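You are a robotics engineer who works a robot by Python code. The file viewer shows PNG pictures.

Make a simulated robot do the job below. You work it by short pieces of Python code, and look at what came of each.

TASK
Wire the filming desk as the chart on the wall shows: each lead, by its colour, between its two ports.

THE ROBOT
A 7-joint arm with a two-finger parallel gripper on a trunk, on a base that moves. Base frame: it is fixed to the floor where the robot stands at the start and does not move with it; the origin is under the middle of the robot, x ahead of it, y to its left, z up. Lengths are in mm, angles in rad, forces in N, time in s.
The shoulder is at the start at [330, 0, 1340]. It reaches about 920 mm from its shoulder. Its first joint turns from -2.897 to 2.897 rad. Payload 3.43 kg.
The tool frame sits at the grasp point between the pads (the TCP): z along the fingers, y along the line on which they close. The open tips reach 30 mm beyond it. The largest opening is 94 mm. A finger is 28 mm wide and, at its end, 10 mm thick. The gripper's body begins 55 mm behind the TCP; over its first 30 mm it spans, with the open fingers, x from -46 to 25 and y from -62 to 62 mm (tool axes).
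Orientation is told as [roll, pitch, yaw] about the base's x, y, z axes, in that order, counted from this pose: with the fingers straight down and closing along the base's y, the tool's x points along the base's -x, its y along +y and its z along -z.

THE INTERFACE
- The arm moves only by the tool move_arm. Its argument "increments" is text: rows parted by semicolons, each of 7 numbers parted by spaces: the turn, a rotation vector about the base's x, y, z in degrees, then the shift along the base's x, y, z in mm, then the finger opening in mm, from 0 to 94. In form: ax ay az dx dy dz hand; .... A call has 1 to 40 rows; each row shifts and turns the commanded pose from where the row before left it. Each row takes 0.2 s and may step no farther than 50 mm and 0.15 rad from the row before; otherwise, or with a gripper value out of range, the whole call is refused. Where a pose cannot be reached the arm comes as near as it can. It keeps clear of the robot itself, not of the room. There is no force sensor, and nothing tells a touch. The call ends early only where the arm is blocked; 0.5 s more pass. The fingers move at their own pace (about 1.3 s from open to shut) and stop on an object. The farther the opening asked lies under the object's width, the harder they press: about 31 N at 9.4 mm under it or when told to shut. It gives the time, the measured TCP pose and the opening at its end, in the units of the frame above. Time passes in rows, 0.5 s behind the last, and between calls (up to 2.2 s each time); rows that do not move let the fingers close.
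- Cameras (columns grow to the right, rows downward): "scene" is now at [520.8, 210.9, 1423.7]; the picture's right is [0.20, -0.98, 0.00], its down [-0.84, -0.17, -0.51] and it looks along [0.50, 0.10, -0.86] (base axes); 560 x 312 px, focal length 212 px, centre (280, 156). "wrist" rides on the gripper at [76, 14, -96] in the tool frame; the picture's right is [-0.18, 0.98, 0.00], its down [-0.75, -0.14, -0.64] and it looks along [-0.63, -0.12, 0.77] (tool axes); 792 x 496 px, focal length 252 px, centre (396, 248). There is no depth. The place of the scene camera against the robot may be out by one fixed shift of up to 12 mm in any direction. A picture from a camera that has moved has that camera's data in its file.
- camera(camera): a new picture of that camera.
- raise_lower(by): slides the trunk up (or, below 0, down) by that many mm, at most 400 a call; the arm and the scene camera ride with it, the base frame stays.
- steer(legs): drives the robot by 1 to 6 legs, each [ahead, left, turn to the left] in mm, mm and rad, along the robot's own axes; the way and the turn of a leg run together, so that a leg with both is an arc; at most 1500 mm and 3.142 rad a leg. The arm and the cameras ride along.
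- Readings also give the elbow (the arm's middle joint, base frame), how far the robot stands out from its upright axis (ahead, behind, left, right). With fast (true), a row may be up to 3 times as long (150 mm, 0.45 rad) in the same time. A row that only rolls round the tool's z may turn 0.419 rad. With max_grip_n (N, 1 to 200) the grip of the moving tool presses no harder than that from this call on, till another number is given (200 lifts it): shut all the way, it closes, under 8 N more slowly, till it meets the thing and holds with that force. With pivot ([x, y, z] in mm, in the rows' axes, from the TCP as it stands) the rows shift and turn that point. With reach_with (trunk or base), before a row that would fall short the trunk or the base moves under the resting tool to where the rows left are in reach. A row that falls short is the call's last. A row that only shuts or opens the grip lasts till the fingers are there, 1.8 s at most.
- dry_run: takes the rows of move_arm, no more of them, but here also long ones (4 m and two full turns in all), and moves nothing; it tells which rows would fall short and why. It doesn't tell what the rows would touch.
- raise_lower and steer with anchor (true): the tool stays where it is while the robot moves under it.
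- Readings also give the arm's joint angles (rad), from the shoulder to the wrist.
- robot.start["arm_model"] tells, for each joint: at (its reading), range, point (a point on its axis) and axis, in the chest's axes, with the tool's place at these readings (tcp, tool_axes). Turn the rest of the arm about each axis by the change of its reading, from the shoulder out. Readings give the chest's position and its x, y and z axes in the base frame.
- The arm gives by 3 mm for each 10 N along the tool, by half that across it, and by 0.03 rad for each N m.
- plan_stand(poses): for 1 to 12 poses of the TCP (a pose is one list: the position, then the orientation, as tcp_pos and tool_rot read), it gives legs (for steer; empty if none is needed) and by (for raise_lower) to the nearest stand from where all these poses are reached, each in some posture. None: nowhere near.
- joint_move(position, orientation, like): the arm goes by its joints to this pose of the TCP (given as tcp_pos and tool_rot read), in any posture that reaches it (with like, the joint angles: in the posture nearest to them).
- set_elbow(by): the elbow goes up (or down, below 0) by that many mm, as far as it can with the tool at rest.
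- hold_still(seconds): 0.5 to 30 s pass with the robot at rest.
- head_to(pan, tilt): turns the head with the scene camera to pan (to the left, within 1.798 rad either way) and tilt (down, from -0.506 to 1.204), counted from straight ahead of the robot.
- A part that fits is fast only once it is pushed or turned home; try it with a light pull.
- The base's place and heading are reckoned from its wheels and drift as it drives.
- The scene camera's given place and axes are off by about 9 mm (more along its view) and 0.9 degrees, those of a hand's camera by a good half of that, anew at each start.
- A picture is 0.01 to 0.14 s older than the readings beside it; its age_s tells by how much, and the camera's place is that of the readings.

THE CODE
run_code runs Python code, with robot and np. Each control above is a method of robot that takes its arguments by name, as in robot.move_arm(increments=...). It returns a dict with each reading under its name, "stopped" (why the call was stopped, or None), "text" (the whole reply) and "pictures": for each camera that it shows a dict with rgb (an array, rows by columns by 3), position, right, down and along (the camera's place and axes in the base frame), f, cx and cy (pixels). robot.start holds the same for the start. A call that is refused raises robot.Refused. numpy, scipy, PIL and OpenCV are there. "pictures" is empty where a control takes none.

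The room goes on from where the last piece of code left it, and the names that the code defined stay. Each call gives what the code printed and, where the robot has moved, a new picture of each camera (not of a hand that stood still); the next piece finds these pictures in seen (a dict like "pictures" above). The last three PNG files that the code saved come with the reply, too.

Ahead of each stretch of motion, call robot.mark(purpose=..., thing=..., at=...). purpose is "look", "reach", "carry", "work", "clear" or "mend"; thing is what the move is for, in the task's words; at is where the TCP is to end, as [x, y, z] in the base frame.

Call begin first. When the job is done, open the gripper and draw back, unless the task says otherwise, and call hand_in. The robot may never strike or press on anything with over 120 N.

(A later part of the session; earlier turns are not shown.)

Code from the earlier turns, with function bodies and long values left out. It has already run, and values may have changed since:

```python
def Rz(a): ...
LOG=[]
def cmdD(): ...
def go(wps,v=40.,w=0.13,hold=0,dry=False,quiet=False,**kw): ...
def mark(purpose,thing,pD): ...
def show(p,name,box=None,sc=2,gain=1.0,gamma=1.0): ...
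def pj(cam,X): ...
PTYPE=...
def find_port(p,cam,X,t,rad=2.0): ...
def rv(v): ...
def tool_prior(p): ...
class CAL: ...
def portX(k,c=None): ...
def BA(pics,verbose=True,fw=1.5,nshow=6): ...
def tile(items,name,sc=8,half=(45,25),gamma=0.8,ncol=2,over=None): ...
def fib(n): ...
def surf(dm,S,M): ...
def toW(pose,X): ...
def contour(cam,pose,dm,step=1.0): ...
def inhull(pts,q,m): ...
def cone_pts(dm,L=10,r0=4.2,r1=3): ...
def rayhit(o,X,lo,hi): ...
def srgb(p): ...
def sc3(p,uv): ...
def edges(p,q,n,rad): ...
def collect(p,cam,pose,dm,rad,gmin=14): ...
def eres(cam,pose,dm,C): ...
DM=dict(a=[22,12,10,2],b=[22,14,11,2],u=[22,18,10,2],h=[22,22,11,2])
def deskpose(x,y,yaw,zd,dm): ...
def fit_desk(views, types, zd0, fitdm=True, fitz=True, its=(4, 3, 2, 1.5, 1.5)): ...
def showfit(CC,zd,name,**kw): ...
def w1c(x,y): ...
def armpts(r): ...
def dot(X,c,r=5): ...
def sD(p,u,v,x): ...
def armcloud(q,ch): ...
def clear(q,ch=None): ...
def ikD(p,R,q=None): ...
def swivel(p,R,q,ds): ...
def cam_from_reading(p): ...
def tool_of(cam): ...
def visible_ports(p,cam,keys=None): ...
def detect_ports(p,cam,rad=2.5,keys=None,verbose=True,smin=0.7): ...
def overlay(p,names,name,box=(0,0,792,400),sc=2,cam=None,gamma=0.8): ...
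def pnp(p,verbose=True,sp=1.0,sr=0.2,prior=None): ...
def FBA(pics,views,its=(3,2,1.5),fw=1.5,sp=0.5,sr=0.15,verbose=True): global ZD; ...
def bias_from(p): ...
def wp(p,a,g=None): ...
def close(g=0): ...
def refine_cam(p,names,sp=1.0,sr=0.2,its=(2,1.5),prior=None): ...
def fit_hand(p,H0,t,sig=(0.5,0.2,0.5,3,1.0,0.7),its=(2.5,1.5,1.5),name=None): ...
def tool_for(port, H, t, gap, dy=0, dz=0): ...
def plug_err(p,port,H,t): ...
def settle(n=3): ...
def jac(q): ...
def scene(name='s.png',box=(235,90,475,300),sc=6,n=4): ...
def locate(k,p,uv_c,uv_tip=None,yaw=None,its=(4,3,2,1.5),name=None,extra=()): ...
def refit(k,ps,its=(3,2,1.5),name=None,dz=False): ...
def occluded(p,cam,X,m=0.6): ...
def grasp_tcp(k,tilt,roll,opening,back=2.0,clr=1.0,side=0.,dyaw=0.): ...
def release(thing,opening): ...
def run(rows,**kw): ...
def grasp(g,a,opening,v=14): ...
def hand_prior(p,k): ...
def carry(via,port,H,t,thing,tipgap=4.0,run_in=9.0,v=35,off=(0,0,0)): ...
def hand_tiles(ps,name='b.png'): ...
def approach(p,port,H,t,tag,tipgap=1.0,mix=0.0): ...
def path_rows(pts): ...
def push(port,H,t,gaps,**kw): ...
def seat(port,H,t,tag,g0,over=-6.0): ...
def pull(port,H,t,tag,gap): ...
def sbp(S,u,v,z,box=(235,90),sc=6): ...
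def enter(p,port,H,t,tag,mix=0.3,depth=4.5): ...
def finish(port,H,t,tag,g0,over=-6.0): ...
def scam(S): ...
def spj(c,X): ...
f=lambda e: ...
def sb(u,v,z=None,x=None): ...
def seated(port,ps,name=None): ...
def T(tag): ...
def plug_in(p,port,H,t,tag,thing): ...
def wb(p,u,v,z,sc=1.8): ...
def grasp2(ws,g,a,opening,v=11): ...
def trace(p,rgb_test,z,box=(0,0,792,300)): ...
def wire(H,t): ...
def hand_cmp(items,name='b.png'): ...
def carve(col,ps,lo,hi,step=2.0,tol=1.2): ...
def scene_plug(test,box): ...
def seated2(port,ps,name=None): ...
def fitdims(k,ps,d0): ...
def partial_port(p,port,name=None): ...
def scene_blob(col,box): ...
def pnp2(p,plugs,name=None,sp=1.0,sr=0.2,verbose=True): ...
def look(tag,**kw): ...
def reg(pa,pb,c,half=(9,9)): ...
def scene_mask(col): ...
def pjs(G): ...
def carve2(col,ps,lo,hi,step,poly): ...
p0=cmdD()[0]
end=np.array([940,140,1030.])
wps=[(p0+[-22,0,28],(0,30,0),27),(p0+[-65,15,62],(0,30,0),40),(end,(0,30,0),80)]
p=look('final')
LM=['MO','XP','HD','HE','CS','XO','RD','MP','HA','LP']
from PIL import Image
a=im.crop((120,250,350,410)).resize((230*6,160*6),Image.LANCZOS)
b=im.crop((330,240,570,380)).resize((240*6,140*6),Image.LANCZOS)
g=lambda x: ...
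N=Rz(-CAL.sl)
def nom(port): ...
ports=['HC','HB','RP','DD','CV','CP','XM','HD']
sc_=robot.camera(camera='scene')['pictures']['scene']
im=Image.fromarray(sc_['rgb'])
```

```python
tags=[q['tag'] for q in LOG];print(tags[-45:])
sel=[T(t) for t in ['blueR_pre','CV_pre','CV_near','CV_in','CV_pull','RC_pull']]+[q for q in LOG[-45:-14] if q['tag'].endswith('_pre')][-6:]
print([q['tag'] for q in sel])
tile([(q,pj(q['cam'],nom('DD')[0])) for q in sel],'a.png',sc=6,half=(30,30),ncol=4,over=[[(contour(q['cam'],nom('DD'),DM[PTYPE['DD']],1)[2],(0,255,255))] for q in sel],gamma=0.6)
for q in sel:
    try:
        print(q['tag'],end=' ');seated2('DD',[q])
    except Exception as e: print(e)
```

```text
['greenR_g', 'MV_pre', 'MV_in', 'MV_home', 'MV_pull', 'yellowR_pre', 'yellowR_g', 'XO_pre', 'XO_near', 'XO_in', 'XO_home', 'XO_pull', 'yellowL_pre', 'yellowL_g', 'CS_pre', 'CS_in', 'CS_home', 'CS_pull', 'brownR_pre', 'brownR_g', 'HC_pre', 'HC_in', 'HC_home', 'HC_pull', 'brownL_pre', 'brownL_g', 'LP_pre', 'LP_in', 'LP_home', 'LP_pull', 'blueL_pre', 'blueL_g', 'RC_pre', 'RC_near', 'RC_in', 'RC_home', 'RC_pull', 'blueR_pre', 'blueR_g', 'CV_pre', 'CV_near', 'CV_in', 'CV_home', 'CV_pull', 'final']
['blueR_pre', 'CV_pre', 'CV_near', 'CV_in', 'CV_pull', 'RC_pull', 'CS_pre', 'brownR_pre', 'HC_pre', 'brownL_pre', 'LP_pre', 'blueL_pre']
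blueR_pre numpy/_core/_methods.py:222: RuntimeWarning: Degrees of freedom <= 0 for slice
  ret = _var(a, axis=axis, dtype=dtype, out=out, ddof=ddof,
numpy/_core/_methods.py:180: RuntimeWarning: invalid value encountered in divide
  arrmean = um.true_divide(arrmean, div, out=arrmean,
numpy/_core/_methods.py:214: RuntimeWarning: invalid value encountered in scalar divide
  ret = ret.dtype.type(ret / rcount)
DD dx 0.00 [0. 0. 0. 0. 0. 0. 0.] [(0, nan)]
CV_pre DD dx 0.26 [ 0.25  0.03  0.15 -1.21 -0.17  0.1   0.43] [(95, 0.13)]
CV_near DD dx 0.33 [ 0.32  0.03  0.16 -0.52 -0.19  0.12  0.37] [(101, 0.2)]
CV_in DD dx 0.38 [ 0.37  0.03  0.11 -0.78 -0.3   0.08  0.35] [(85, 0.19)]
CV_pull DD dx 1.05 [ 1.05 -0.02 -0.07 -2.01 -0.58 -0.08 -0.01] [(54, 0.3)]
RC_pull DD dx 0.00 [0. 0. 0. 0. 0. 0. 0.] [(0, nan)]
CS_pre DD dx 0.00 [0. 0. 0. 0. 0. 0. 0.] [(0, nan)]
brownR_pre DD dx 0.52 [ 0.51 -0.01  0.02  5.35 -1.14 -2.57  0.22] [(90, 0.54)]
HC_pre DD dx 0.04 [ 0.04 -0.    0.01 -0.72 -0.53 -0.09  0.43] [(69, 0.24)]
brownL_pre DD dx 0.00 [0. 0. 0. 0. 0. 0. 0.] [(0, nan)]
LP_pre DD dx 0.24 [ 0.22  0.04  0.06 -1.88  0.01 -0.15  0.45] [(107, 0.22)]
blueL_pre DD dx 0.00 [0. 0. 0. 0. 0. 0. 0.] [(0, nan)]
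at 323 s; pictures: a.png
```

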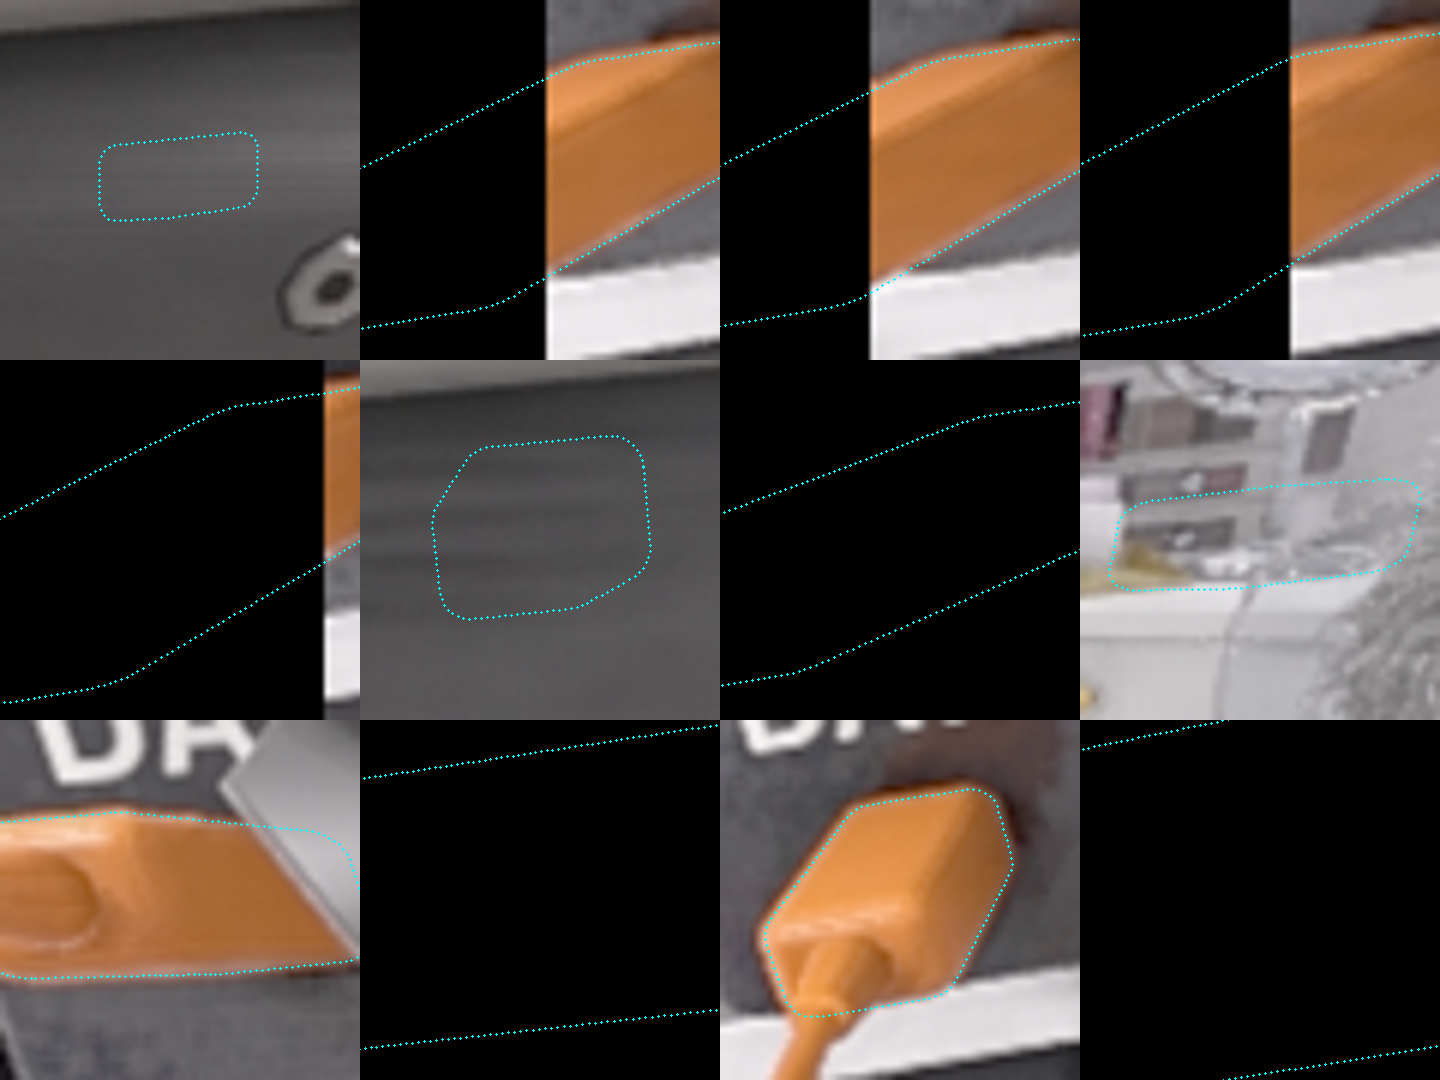

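Request:
hand_in()

```text
Handed in.
```

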